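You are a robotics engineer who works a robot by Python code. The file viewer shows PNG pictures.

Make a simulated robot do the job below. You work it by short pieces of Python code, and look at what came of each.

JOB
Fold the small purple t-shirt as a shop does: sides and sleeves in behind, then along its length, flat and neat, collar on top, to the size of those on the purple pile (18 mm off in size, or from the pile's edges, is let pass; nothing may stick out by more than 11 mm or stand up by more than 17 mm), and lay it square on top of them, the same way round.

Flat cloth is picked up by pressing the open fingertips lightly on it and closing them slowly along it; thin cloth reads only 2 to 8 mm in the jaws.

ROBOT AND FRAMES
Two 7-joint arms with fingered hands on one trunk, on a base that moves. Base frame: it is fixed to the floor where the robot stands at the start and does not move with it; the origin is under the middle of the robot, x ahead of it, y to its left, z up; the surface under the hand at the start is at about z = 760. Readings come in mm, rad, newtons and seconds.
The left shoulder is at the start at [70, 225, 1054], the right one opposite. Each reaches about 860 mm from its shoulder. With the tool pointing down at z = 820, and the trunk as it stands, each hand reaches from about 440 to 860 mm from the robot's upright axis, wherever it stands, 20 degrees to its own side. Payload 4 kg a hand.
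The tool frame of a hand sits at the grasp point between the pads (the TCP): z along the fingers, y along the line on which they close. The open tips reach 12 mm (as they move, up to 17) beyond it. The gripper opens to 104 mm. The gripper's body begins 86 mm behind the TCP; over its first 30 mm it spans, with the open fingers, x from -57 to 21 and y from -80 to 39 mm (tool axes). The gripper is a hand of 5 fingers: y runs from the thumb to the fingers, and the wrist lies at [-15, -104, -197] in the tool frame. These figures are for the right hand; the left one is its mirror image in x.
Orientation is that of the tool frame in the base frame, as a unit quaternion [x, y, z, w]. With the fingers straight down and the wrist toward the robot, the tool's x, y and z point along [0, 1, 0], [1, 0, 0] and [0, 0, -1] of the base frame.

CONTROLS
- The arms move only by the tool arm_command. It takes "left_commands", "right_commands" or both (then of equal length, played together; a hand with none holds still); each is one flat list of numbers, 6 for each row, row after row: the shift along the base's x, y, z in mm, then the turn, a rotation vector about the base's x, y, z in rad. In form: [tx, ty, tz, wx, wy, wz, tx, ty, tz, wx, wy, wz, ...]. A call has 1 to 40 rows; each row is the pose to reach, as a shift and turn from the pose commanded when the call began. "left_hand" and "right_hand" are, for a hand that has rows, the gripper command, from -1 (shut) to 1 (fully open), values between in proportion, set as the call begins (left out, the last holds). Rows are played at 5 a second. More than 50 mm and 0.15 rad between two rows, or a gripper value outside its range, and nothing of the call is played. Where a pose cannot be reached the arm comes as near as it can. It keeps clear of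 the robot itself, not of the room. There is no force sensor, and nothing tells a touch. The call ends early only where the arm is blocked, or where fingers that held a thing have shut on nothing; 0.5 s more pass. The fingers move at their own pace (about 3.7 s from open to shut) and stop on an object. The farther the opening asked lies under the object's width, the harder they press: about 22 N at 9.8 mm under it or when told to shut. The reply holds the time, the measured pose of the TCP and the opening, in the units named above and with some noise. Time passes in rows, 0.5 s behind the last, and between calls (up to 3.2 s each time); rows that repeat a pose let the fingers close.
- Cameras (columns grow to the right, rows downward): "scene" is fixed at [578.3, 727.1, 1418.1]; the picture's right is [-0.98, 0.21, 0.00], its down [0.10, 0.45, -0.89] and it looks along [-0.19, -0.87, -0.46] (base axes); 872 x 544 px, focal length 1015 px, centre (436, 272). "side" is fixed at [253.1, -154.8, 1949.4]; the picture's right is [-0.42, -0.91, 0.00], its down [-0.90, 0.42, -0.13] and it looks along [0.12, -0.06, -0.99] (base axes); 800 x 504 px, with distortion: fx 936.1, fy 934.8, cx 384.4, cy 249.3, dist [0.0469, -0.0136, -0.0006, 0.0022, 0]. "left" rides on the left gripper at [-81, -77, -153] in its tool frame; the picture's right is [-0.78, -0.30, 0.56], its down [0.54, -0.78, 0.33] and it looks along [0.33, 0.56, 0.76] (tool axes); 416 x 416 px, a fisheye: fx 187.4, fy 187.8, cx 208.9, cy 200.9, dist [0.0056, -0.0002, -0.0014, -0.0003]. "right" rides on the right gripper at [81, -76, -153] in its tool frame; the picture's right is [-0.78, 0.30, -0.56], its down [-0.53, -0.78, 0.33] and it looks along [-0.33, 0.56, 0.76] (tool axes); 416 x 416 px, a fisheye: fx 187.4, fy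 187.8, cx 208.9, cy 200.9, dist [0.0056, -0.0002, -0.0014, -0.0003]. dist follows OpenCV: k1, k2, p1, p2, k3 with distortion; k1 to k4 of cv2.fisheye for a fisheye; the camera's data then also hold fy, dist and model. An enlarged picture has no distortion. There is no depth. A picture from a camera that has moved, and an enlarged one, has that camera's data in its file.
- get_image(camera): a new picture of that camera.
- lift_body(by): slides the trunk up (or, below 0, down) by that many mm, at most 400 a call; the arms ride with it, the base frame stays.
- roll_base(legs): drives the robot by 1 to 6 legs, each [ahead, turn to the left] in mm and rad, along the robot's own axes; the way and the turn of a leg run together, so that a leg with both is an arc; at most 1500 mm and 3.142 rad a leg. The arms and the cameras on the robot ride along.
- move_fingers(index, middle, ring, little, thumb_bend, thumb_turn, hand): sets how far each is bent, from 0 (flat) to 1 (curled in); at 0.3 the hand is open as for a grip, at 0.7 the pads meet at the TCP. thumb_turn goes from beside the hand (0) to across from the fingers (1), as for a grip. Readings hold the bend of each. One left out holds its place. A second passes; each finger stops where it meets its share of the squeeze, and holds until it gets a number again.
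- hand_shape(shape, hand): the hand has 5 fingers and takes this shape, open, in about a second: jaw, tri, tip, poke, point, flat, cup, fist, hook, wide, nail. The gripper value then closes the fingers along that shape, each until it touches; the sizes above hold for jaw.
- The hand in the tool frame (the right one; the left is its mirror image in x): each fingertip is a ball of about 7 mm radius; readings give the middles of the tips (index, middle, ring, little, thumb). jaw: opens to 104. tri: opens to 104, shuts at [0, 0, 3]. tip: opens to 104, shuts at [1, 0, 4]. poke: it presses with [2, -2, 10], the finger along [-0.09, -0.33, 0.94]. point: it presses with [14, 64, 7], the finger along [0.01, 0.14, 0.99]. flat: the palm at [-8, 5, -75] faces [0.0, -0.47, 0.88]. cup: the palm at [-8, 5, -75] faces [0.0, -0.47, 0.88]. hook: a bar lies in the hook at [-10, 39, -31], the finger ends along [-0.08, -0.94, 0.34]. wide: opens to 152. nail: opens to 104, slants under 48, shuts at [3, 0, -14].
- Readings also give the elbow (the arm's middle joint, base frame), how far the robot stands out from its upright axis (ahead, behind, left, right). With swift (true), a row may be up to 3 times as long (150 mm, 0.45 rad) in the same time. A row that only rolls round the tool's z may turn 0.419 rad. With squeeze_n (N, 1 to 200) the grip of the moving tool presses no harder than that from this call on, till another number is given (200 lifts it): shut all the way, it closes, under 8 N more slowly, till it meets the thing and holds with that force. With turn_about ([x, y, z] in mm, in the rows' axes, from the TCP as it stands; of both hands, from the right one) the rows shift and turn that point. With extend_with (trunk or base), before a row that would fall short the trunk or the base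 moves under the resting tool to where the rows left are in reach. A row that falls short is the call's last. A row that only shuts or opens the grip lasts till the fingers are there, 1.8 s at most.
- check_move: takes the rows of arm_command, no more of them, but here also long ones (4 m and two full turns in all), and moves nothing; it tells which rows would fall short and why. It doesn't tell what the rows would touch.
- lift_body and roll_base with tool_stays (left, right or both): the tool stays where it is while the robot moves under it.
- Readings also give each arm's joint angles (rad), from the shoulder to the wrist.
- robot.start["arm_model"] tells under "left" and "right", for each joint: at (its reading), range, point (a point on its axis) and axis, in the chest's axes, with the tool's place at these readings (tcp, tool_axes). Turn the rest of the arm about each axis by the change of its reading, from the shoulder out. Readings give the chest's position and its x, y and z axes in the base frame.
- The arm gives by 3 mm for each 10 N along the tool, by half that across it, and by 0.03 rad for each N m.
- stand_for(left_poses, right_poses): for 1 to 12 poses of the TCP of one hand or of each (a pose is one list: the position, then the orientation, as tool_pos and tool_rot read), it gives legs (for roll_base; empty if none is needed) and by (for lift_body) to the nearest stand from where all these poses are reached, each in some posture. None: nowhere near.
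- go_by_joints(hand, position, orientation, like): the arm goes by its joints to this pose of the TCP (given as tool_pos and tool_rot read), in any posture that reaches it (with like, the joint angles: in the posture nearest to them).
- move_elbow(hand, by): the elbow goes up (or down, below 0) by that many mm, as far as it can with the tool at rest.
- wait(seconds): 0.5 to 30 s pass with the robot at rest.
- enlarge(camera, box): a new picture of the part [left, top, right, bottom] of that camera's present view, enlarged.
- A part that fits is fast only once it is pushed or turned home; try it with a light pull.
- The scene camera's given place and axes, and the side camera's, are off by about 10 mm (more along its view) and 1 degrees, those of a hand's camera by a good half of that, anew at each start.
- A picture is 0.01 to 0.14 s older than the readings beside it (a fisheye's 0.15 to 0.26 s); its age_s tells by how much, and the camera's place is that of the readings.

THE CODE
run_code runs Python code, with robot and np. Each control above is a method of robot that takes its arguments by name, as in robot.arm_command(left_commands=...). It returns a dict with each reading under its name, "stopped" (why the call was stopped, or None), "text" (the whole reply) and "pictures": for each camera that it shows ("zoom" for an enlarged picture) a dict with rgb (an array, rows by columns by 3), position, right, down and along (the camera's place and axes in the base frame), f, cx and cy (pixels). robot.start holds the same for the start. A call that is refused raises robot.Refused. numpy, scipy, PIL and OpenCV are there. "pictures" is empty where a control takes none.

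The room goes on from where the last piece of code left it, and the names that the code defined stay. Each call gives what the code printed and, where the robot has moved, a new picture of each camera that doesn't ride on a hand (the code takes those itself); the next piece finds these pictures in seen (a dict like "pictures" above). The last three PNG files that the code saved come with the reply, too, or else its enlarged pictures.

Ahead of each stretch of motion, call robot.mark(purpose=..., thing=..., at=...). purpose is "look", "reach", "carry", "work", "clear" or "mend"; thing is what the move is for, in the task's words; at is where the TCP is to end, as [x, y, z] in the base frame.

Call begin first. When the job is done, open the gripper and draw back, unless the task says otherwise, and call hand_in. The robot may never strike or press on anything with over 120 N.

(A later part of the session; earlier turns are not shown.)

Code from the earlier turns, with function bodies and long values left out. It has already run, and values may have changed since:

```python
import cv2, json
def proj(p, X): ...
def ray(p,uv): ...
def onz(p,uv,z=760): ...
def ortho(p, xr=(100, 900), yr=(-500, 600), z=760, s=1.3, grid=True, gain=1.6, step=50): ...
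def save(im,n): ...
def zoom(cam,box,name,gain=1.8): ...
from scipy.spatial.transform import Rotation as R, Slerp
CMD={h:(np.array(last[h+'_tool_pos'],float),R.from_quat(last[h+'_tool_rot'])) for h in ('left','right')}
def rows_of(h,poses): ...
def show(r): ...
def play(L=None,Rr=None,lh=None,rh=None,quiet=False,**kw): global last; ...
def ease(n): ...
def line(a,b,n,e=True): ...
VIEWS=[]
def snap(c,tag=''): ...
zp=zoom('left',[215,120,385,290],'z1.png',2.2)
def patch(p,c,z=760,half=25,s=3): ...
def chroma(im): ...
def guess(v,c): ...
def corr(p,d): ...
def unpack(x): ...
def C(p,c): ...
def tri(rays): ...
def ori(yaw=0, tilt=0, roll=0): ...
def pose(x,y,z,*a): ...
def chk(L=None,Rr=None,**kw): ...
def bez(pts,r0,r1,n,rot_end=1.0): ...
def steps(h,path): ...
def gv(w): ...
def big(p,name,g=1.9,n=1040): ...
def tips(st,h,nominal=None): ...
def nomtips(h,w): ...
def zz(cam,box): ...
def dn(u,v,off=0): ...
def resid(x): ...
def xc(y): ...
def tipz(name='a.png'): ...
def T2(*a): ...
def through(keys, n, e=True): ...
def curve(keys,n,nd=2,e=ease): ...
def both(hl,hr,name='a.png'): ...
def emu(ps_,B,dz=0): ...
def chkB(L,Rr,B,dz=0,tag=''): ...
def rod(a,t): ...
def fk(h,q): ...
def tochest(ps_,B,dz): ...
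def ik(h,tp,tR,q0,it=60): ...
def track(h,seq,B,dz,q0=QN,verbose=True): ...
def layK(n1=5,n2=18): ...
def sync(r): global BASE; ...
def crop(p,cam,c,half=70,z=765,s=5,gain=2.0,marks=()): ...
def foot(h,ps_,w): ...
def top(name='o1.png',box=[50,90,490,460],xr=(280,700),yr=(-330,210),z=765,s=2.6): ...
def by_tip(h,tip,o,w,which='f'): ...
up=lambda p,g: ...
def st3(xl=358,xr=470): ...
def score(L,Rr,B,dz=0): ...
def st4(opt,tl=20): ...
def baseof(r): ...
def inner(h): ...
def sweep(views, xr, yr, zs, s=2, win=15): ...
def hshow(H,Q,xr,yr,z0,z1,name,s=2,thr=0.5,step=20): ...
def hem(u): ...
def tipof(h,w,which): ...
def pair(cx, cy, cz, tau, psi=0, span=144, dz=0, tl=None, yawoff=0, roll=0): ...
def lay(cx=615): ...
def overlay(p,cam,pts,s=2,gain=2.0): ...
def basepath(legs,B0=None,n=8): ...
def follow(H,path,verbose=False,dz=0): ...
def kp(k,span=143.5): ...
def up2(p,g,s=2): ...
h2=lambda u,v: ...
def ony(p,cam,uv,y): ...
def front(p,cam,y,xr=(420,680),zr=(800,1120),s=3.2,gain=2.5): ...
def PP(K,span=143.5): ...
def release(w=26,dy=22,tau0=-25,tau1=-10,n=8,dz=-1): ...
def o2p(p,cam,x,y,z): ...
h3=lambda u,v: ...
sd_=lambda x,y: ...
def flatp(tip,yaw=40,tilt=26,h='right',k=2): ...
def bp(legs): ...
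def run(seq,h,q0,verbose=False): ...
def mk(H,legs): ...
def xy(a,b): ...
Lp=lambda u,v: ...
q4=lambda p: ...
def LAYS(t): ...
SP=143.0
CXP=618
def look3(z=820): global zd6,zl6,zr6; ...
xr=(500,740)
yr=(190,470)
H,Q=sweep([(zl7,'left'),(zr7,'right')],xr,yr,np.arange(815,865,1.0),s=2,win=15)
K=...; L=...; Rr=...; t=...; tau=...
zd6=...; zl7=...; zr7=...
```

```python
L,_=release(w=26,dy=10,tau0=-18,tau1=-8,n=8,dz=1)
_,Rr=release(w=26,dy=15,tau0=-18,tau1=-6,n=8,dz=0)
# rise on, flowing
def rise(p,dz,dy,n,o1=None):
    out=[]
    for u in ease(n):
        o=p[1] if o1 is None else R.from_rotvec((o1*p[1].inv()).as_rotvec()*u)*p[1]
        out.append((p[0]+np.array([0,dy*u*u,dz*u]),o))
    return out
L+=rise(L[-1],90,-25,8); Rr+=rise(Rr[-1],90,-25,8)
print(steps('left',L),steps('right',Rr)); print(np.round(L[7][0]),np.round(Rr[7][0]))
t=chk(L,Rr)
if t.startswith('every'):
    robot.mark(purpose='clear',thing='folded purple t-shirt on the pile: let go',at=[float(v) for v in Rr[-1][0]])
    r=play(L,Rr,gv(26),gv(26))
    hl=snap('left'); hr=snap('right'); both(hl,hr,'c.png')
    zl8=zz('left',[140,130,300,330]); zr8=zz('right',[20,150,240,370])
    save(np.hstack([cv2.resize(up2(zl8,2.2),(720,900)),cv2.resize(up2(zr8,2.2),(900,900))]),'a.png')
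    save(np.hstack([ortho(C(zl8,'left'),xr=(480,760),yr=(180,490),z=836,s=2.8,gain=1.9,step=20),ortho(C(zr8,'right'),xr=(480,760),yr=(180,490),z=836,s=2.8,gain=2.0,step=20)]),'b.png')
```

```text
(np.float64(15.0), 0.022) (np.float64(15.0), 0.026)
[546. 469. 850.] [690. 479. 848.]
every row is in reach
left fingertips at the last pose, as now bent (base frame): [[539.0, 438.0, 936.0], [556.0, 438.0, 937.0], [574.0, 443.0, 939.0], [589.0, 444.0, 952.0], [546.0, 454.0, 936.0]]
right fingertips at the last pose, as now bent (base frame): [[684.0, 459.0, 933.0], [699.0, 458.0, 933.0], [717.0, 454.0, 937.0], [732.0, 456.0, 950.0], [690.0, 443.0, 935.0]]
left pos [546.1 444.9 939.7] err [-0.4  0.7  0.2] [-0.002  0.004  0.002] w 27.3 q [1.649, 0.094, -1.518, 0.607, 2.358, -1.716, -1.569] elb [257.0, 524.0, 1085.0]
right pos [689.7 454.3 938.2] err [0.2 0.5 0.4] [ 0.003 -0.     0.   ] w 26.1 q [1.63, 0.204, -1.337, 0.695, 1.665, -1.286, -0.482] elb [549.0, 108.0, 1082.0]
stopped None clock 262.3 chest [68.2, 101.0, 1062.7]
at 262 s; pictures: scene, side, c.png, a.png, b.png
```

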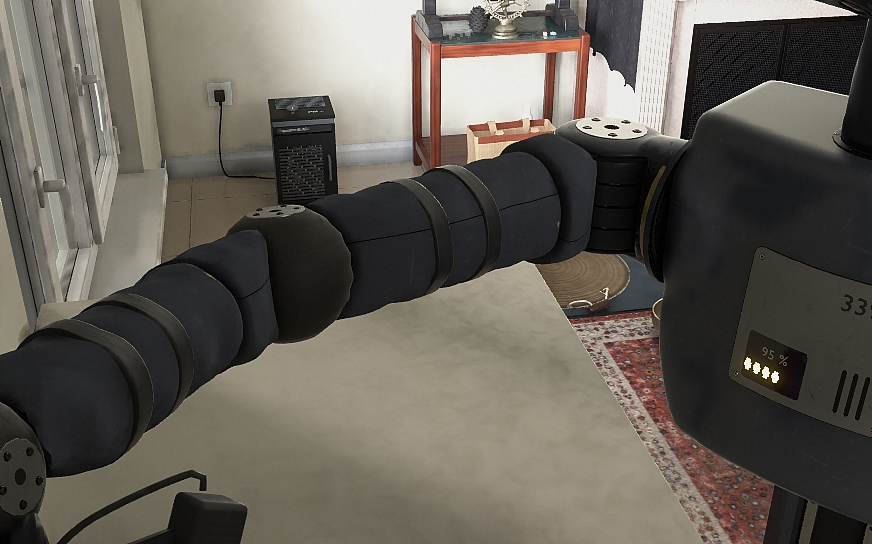

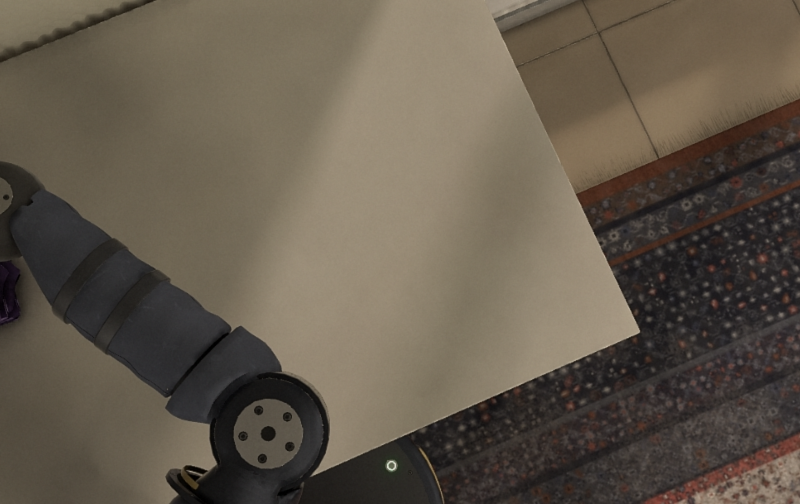

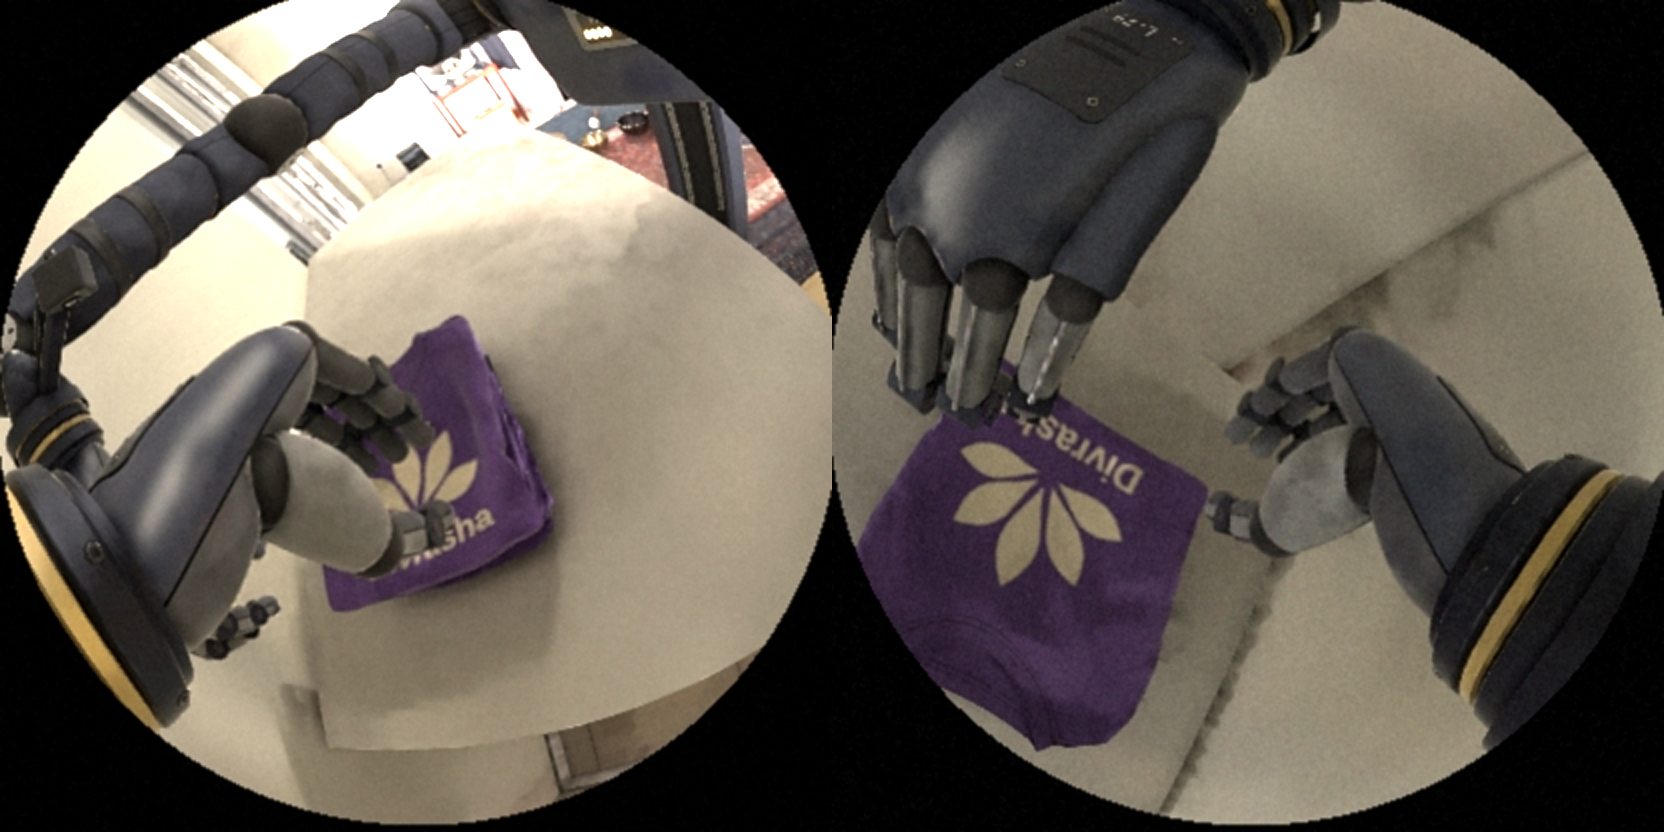

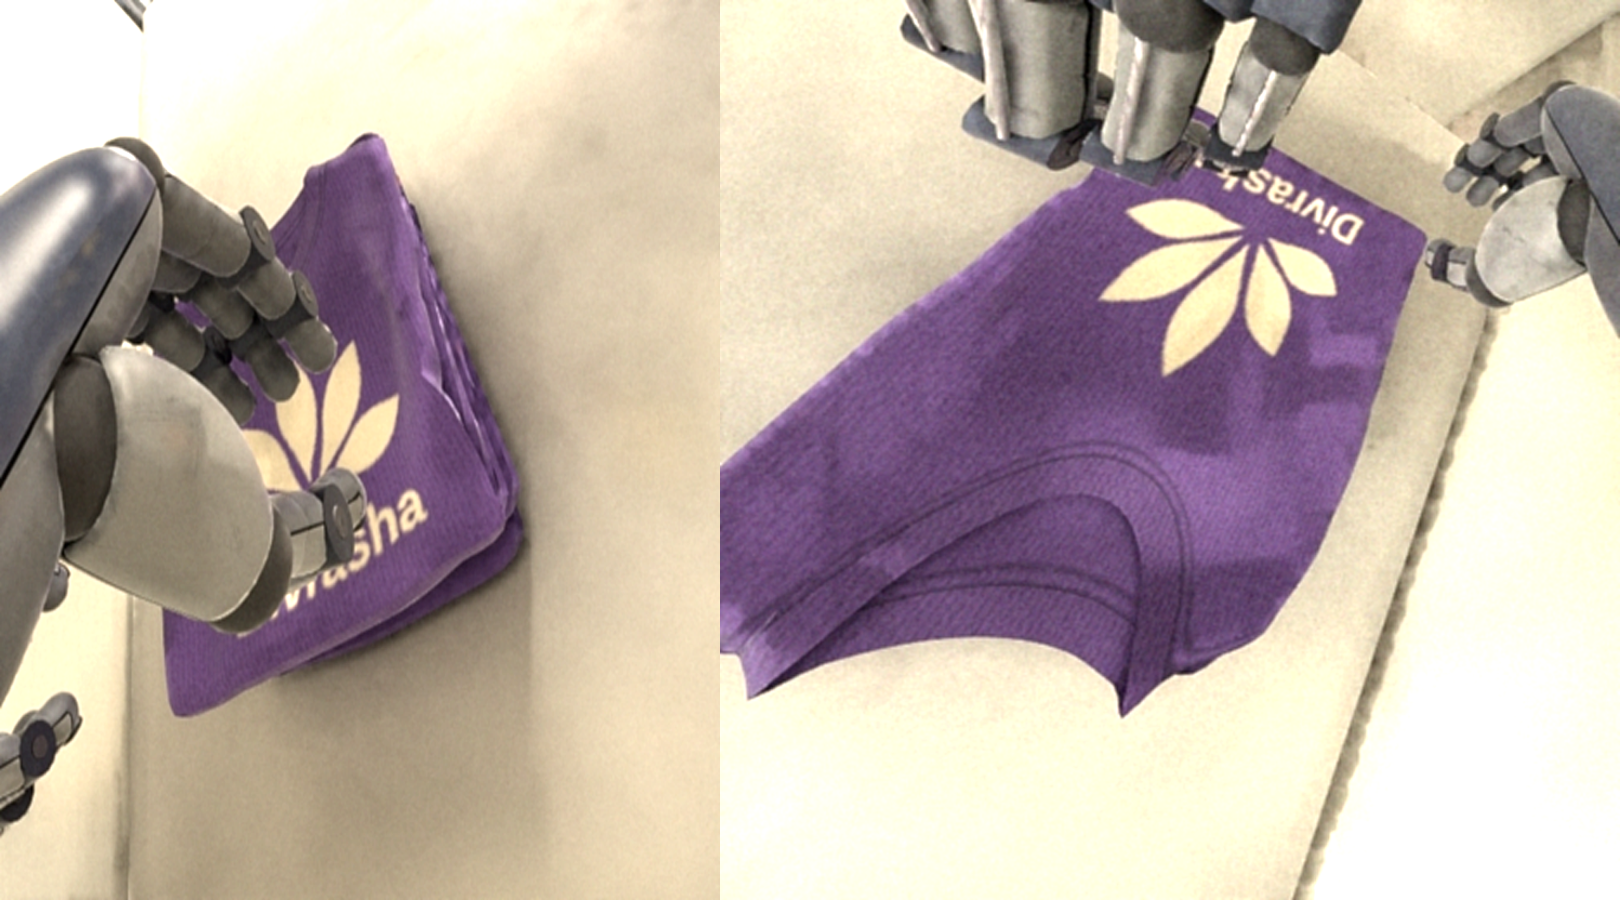

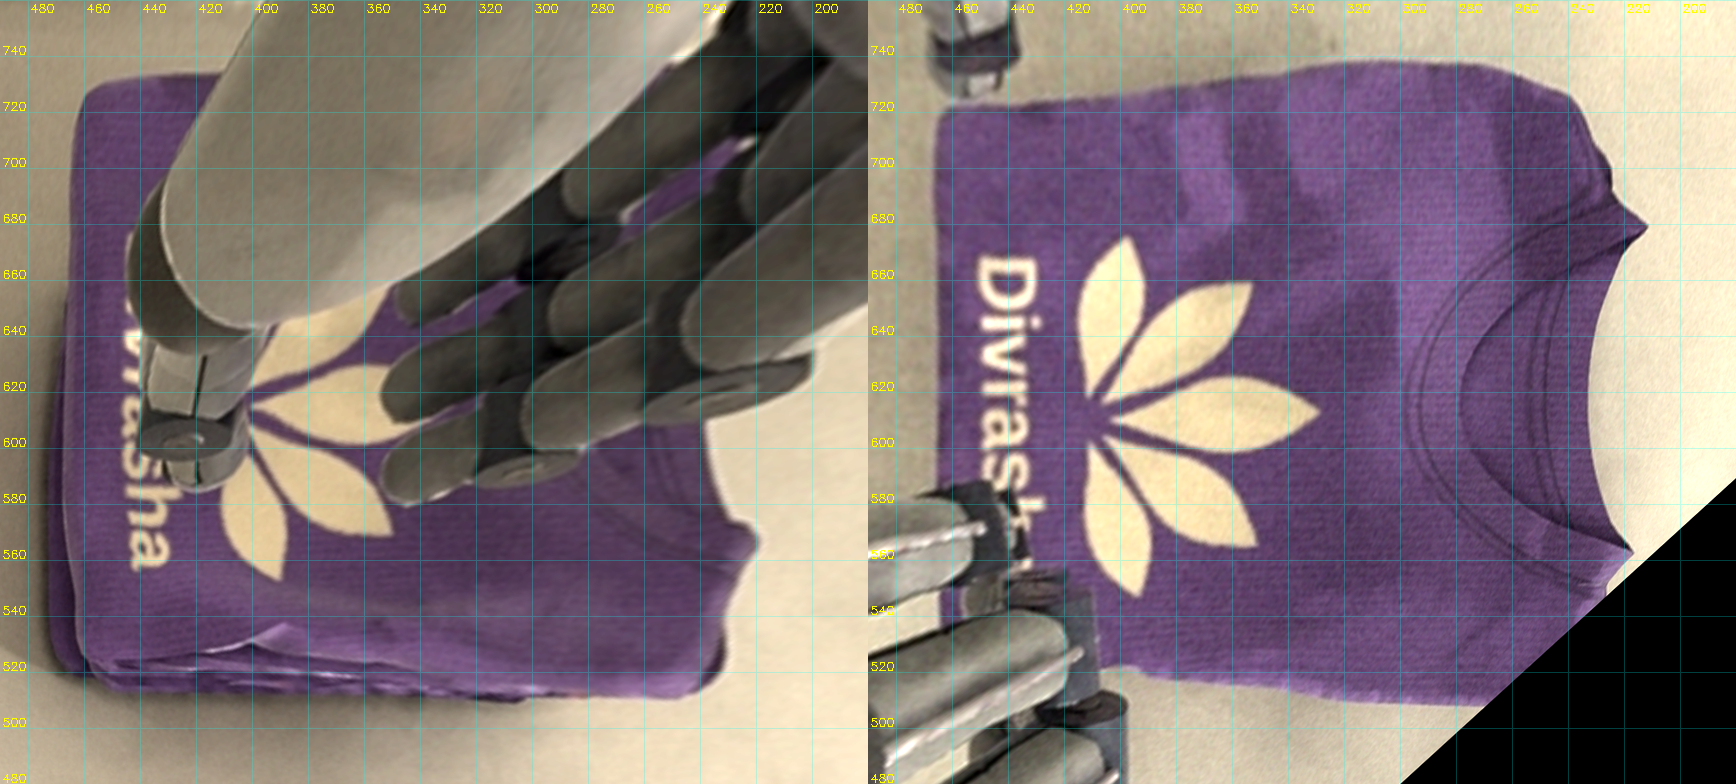

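```python
zd8=zz('side',[0,230,60,335]); save(up2(zd8,2.6),'c.png')
print(np.round(C(zl8,'left')['position']),np.round(C(zr8,'right')['position']))
for nm in ('pl','zp'):
    p=globals()[nm]; print(nm,type(p), np.round(p['position']) if isinstance(p,dict) else '', p['rgb'].shape if isinstance(p,dict) else '')
save(np.hstack([ortho(C(zd8,'side'),xr=(490,600),yr=(190,290),z=z,s=6,gain=2.2,step=10) for z in (820,830,840)]),'a.png')
xr=(490,750);yr=(190,480)
H,Q=sweep([(zl8,'left'),(zr8,'right')],xr,yr,np.arange(815,865,1.0),s=2,win=15); hshow(H,Q,xr,yr,815,860,'b.png')
for i,v in enumerate(VIEWS[-40:]): print(len(VIEWS)-40+i,v['cam'],v['tag'],np.round(v['p']['position']),v['st']['clock'])
```

```text
[ 472.  534. 1073.] [ 612.  393. 1104.]
pl <class 'dict'> [ 483.  349. 1137.] (416, 416, 3)
zp <class 'dict'> [ 483.  349. 1137.] (416, 416, 3)
47 left f3 [294. 266. 906.] 104.2
48 right f3 [405. 134. 968.] 104.2
49 left r3 [ 276.  228. 1032.] 114.1
50 right r3 [ 410.   74. 1032.] 114.1
51 left h4 [267.   5. 967.] 116.9
52 right h4 [ 404. -159.  936.] 116.9
53 left g4 [266.  -0. 942.] 120.5
54 right g4 [ 405. -164.  896.] 120.5
55 left  [266.  -0. 942.] 120.5
56 right  [ 405. -164.  896.] 120.5
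57 scene  [ 578.  727. 1418.] 120.5
58 side  [ 253. -155. 1949.] 120.5
59 left lift4a [ 267.   12. 1020.] 122.8
60 right lift4a [ 407. -141.  978.] 122.8
61 left hang4 [ 391.  126. 1225.] 126.2
62 right hang4 [ 536.  -16. 1223.] 126.2
63 left land4 [ 371.   -9. 1094.] 131.9
64 right land4 [ 515. -146. 1126.] 131.9
65 left lay4 [370. 216. 897.] 141.0
66 right lay4 [515.  86. 956.] 141.0
67 left rel4 [357. 225. 989.] 144.0
68 right rel4 [ 519.   65. 1012.] 144.0
69 right tk0 [520.   6. 961.] 147.5
70 left tk0 [357. 225. 989.] 147.5
71 right pat [406.  -8. 894.] 170.1
72 left pat [357. 225. 989.] 170.1
73 left st2 [ 248.  289. 1031.] 192.6
74 right st2 [ 455.  246. 1061.] 192.6
75 left lift5 [372. 203. 968.] 204.7
76 right lift5 [ 516.   56. 1012.] 204.7
77 left hang5 [ 396.  151. 1238.] 214.1
78 right hang5 [ 540.    1. 1238.] 214.1
79 left pl1 [ 466.  370. 1173.] 218.2
80 right pl1 [ 608.  223. 1195.] 218.2
81 left pl3 [465. 558. 970.] 231.8
82 right pl3 [ 608.  416. 1016.] 231.8
83 left  [464. 558. 974.] 257.2
84 right  [ 608.  417. 1019.] 257.2
85 left  [ 465.  542. 1080.] 262.3
86 right  [ 609.  394. 1097.] 262.3
at 262 s; pictures: c.png, a.png, b.png
```

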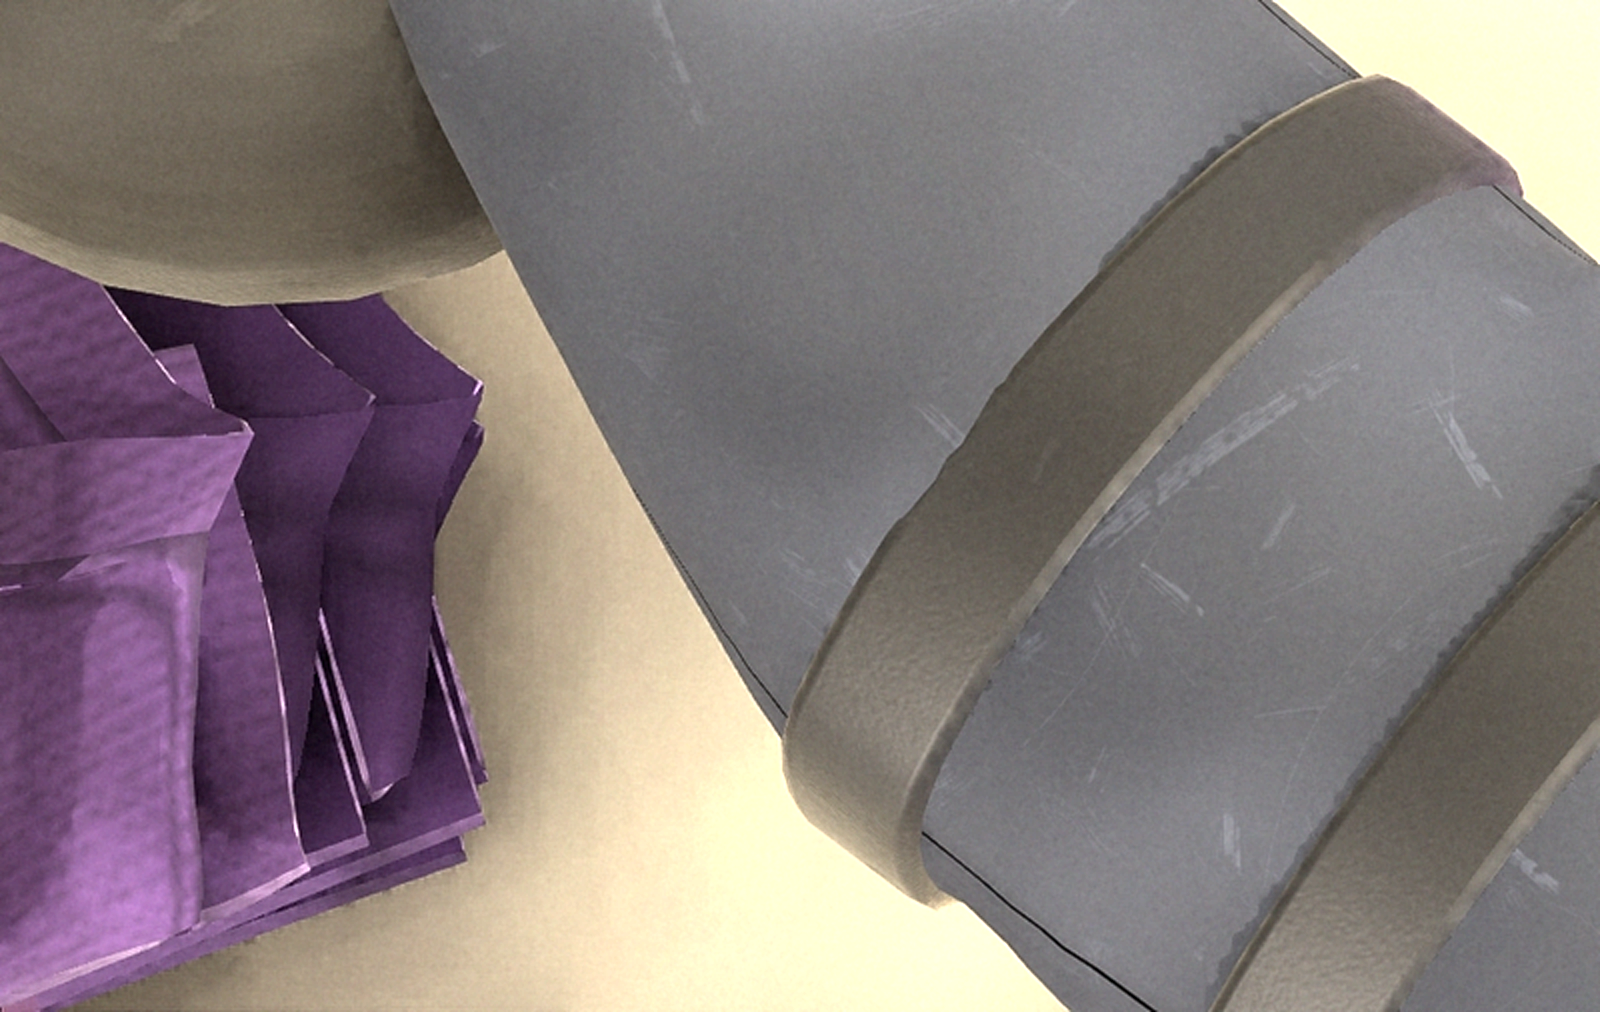

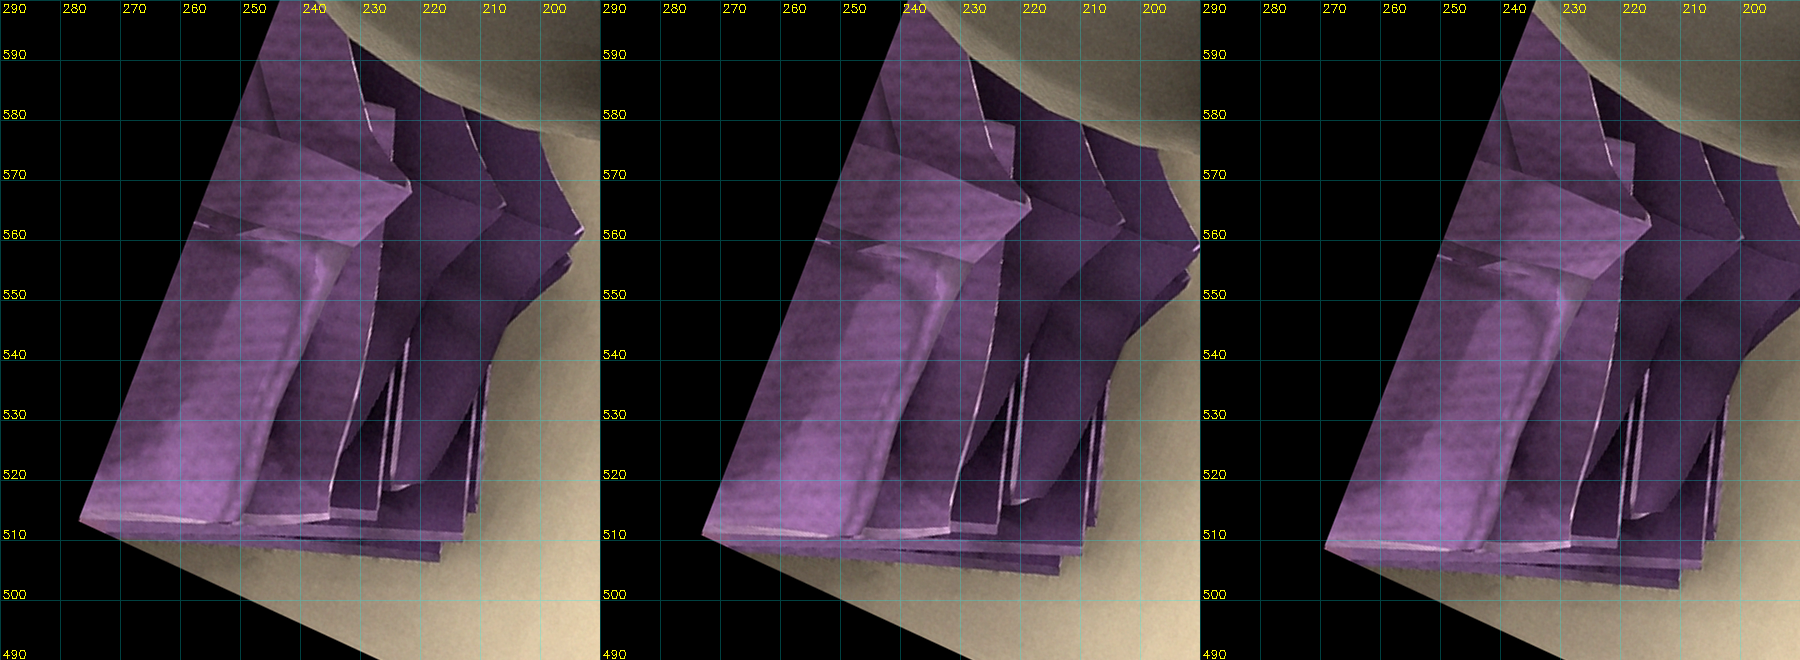

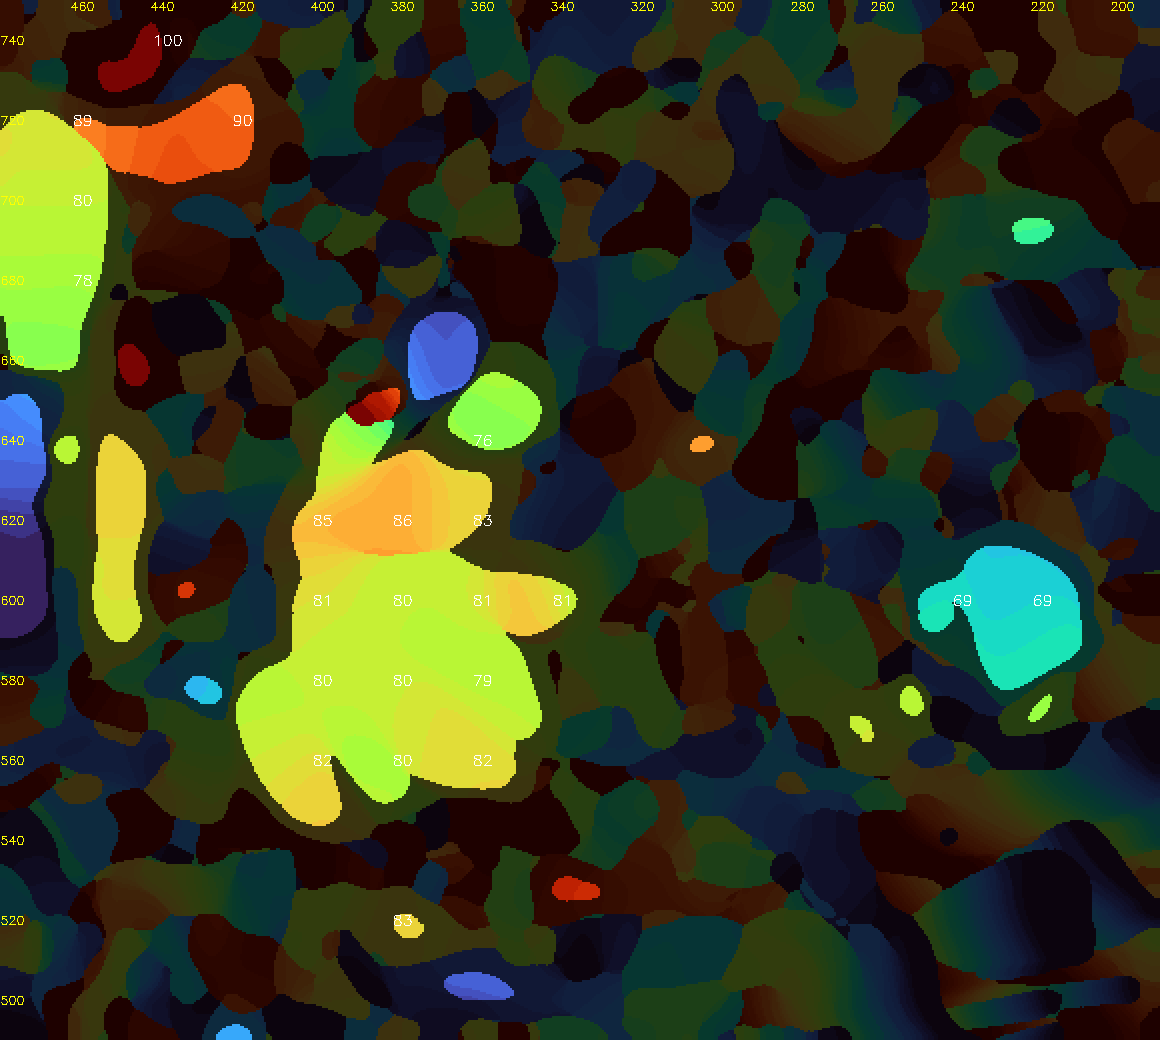

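```python
def glide(h,p1,o1,n,via=None):
    p0,o0=CMD[h]; out=[]
    for u in ease(n):
        p=p0*(1-u)+np.array(p1,float)*u if via is None else (1-u)**2*p0+2*u*(1-u)*np.array(via,float)+u*u*np.array(p1,float)
        out.append((p,R.from_rotvec((o1*o0.inv()).as_rotvec()*u)*o0))
    return out
for yawr,tr in ((10,-12),(15,-10),(20,-5),(20,0)):
    Rr=glide('right',(745,185,950),ori(yawr,tr),16,via=(715,330,965))
    L=glide('left',(520,480,960),ori(-10,0),16)
    print(steps('left',L),steps('right',Rr))
    t=chk(L,Rr)
    if t.startswith('every'): break
print(yawr,tr)
```

```text
(np.float64(3.9), 0.112) (np.float64(22.1), 0.112)
every row is in reach
left fingertips at the last pose, as now bent (base frame): [[538.0, 471.0, 956.0], [542.0, 487.0, 956.0], [545.0, 504.0, 960.0], [548.0, 519.0, 973.0], [499.0, 484.0, 957.0]]
right fingertips at the last pose, as now bent (base frame): [[762.0, 194.0, 942.0], [765.0, 178.0, 942.0], [770.0, 161.0, 946.0], [776.0, 147.0, 958.0], [724.0, 181.0, 952.0]]
10 -12
at 262 s; pictures: scene, side
```

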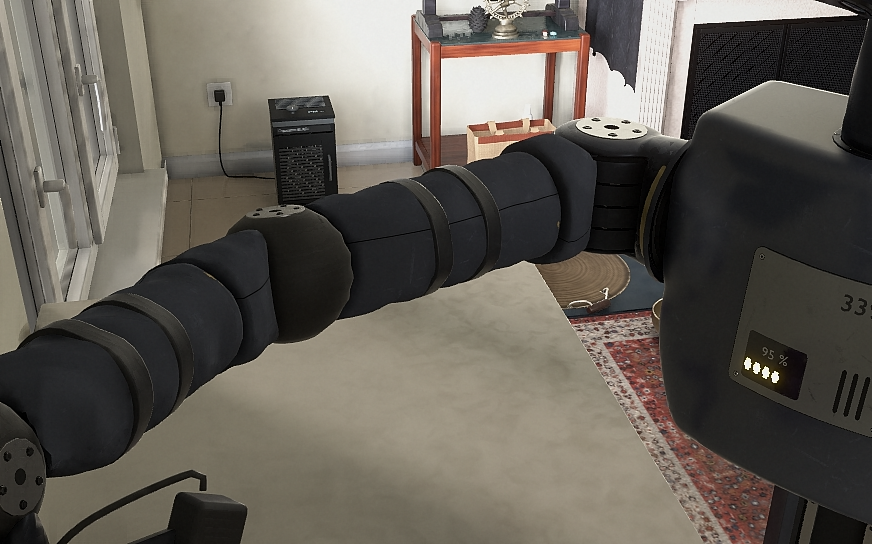

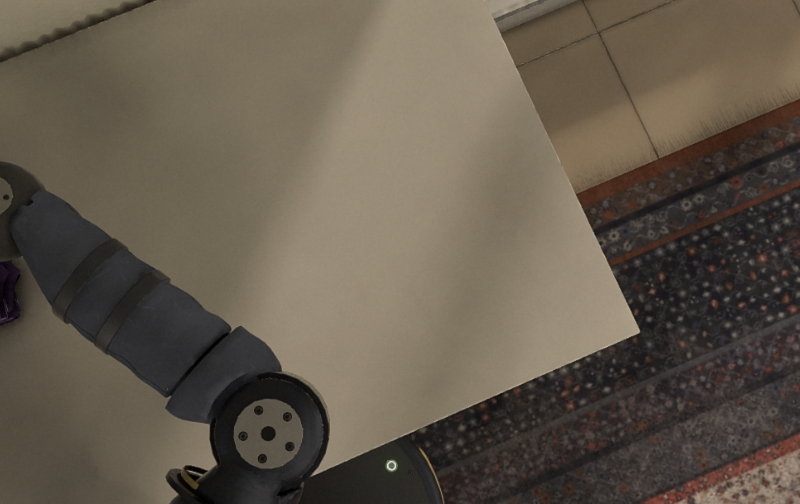

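```python
Rr=glide('right',(738,180,950),ori(10,-12),16,via=(712,330,965))
L=glide('left',(520,485,960),ori(-10,0),16)
t=chk(L,Rr)
if t.startswith('every'):
    robot.mark(purpose='clear',thing='folded purple t-shirt on the pile: draw back and see its edges',at=[738.,180.,950.])
    r=play(L,Rr,1,1)
    hl=snap('left','on1'); hr=snap('right','on1'); both(hl,hr,'a.png')
    save(np.hstack([ortho(C(hl,'left'),xr=(480,760),yr=(180,490),z=840,s=2.8,gain=1.9,step=20),ortho(C(hr,'right'),xr=(480,760),yr=(180,490),z=840,s=2.8,gain=1.6,step=20)]),'b.png')
    print(np.round(C(hl,'left')['position']),np.round(C(hr,'right')['position']))
```

```text
every row is in reach
left fingertips at the last pose, as now bent (base frame): [[538.0, 476.0, 956.0], [542.0, 492.0, 956.0], [545.0, 509.0, 960.0], [548.0, 524.0, 973.0], [499.0, 489.0, 957.0]]
right fingertips at the last pose, as now bent (base frame): [[755.0, 189.0, 942.0], [758.0, 173.0, 942.0], [763.0, 156.0, 946.0], [769.0, 142.0, 958.0], [717.0, 176.0, 952.0]]
left pos [519.6 485.  960.3] err [-0.4  0.   0.3] [-0.003  0.    -0.002] w 95.5 q [2.049, 0.534, -1.963, 1.592, 1.854, -0.801, 0.213] elb [122.0, 601.0, 1186.0]
right pos [737.7 179.9 950.1] err [-0.3 -0.1  0.1] [-0.    -0.     0.001] w 101.0 q [1.744, 0.939, -1.504, 1.58, 1.292, -1.566, 1.058] elb [572.0, -129.0, 1095.0]
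stopped None clock 266.5 chest [68.2, 100.6, 1062.6]
[ 438.  424. 1105.] [ 681.  250. 1121.]
at 267 s; pictures: scene, side, a.png, b.png
```

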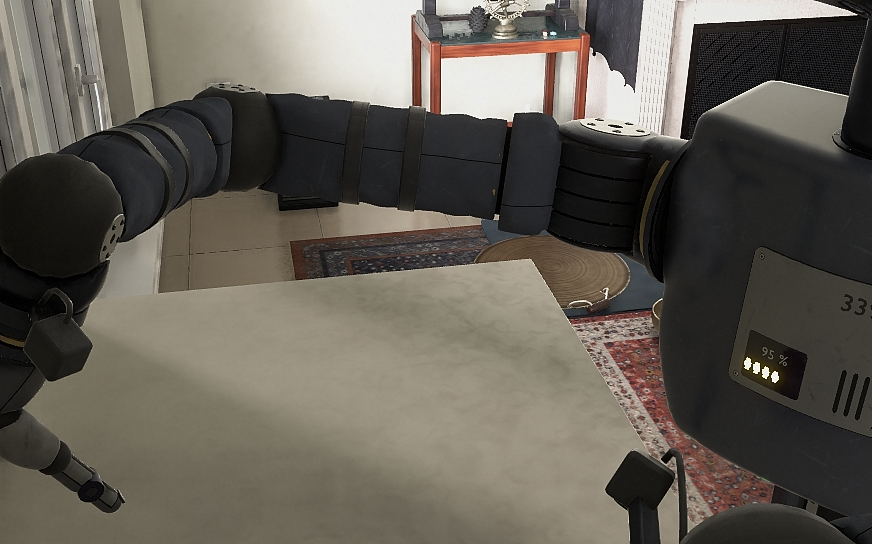

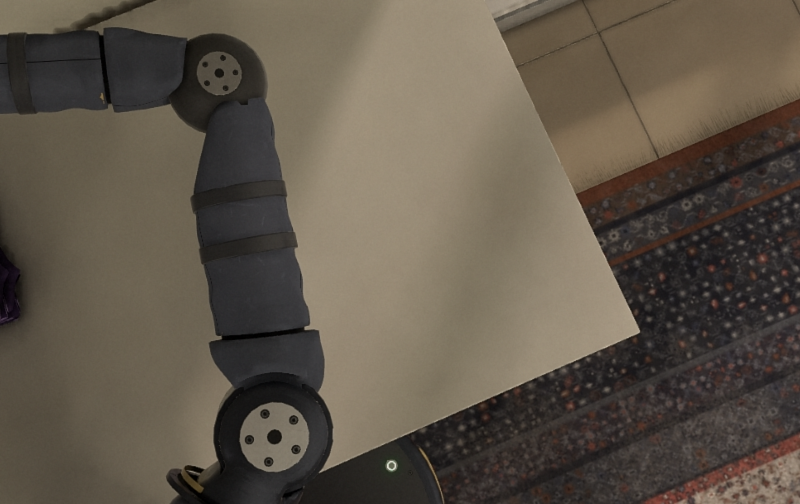

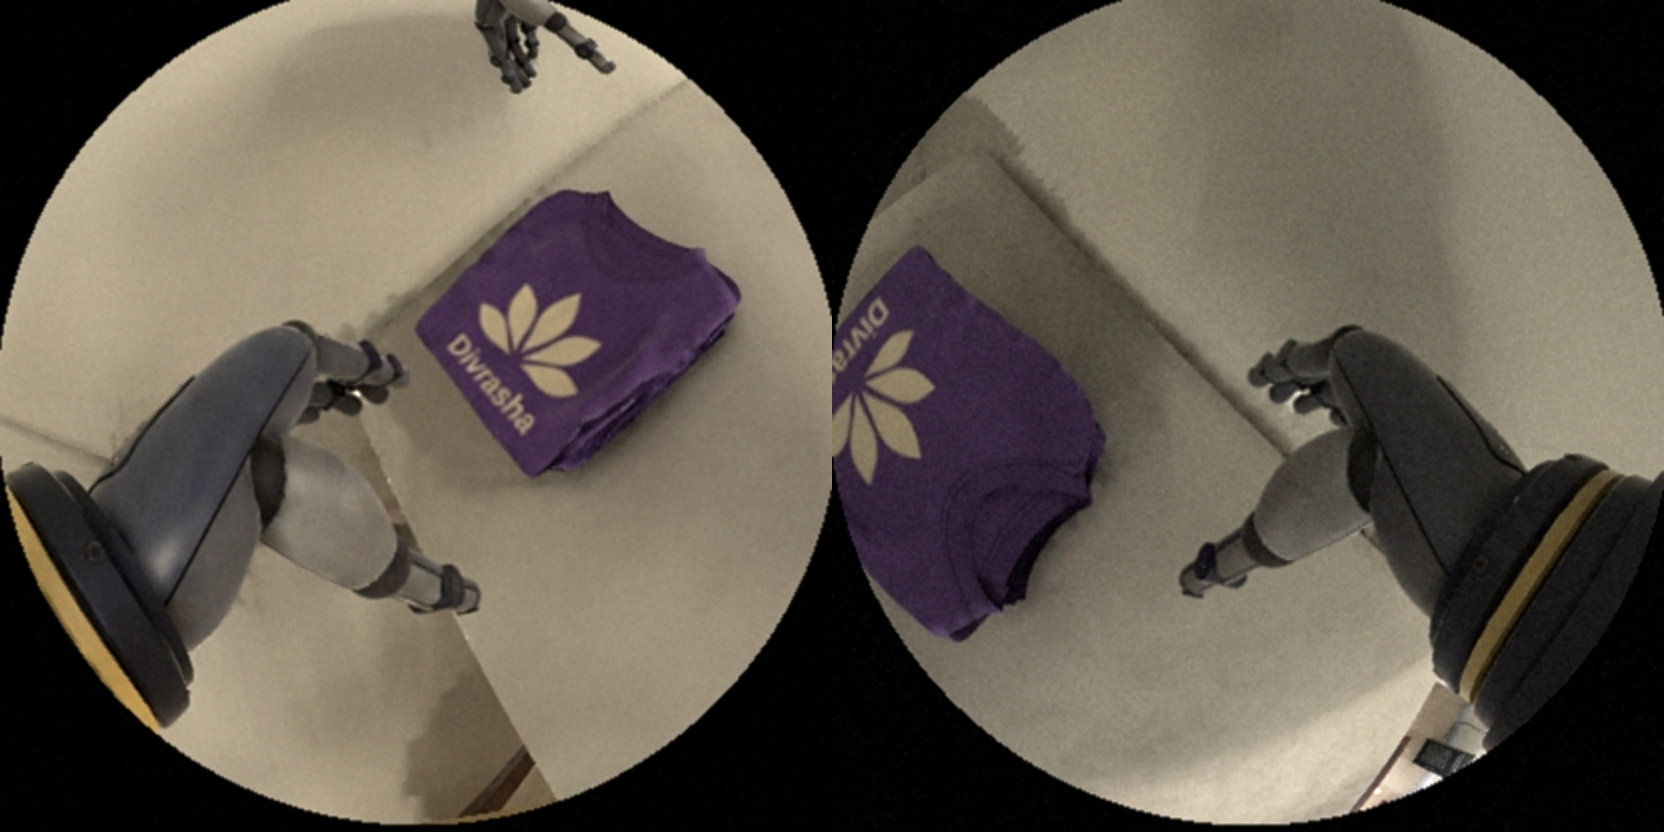

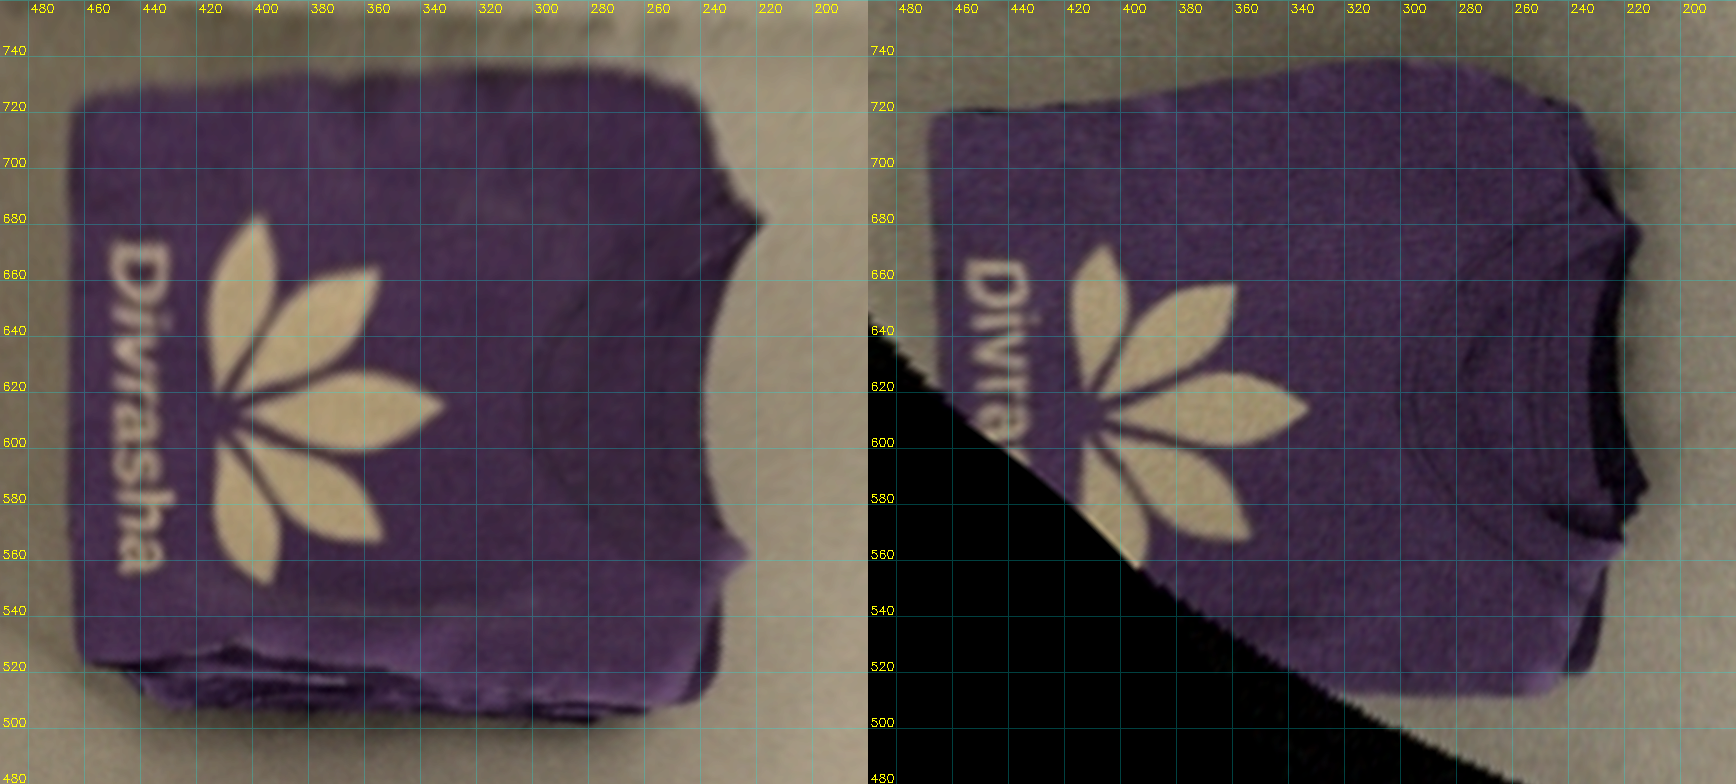

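```python
zl9=zz('left',[200,85,380,245]); zr9=zz('right',[0,110,150,330])
zr9b=zz('right',[50,150,150,270])
zl9b=zz('left',[260,130,380,250])
save(np.hstack([cv2.resize(up2(zl9b,2.8),(900,900)),cv2.resize(up2(zr9b,2.6),(750,900))]),'a.png')
save(np.hstack([ortho(C(zl9,'left'),xr=(480,760),yr=(180,490),z=840,s=2.8,gain=2.3,step=20),ortho(C(zp,'left'),xr=(480,760),yr=(180,490),z=816,s=2.8,gain=2.3,step=20)]),'b.png')
xr=(490,750);yr=(190,480)
H,Q=sweep([(zl9,'left'),(zr9,'right'),(zr8,'right')],xr,yr,np.arange(815,865,1.0),s=2,win=15); hshow(H,Q,xr,yr,815,860,'c.png',thr=0.4)
```

```text
at 270 s; pictures: a.png, b.png, c.png
```

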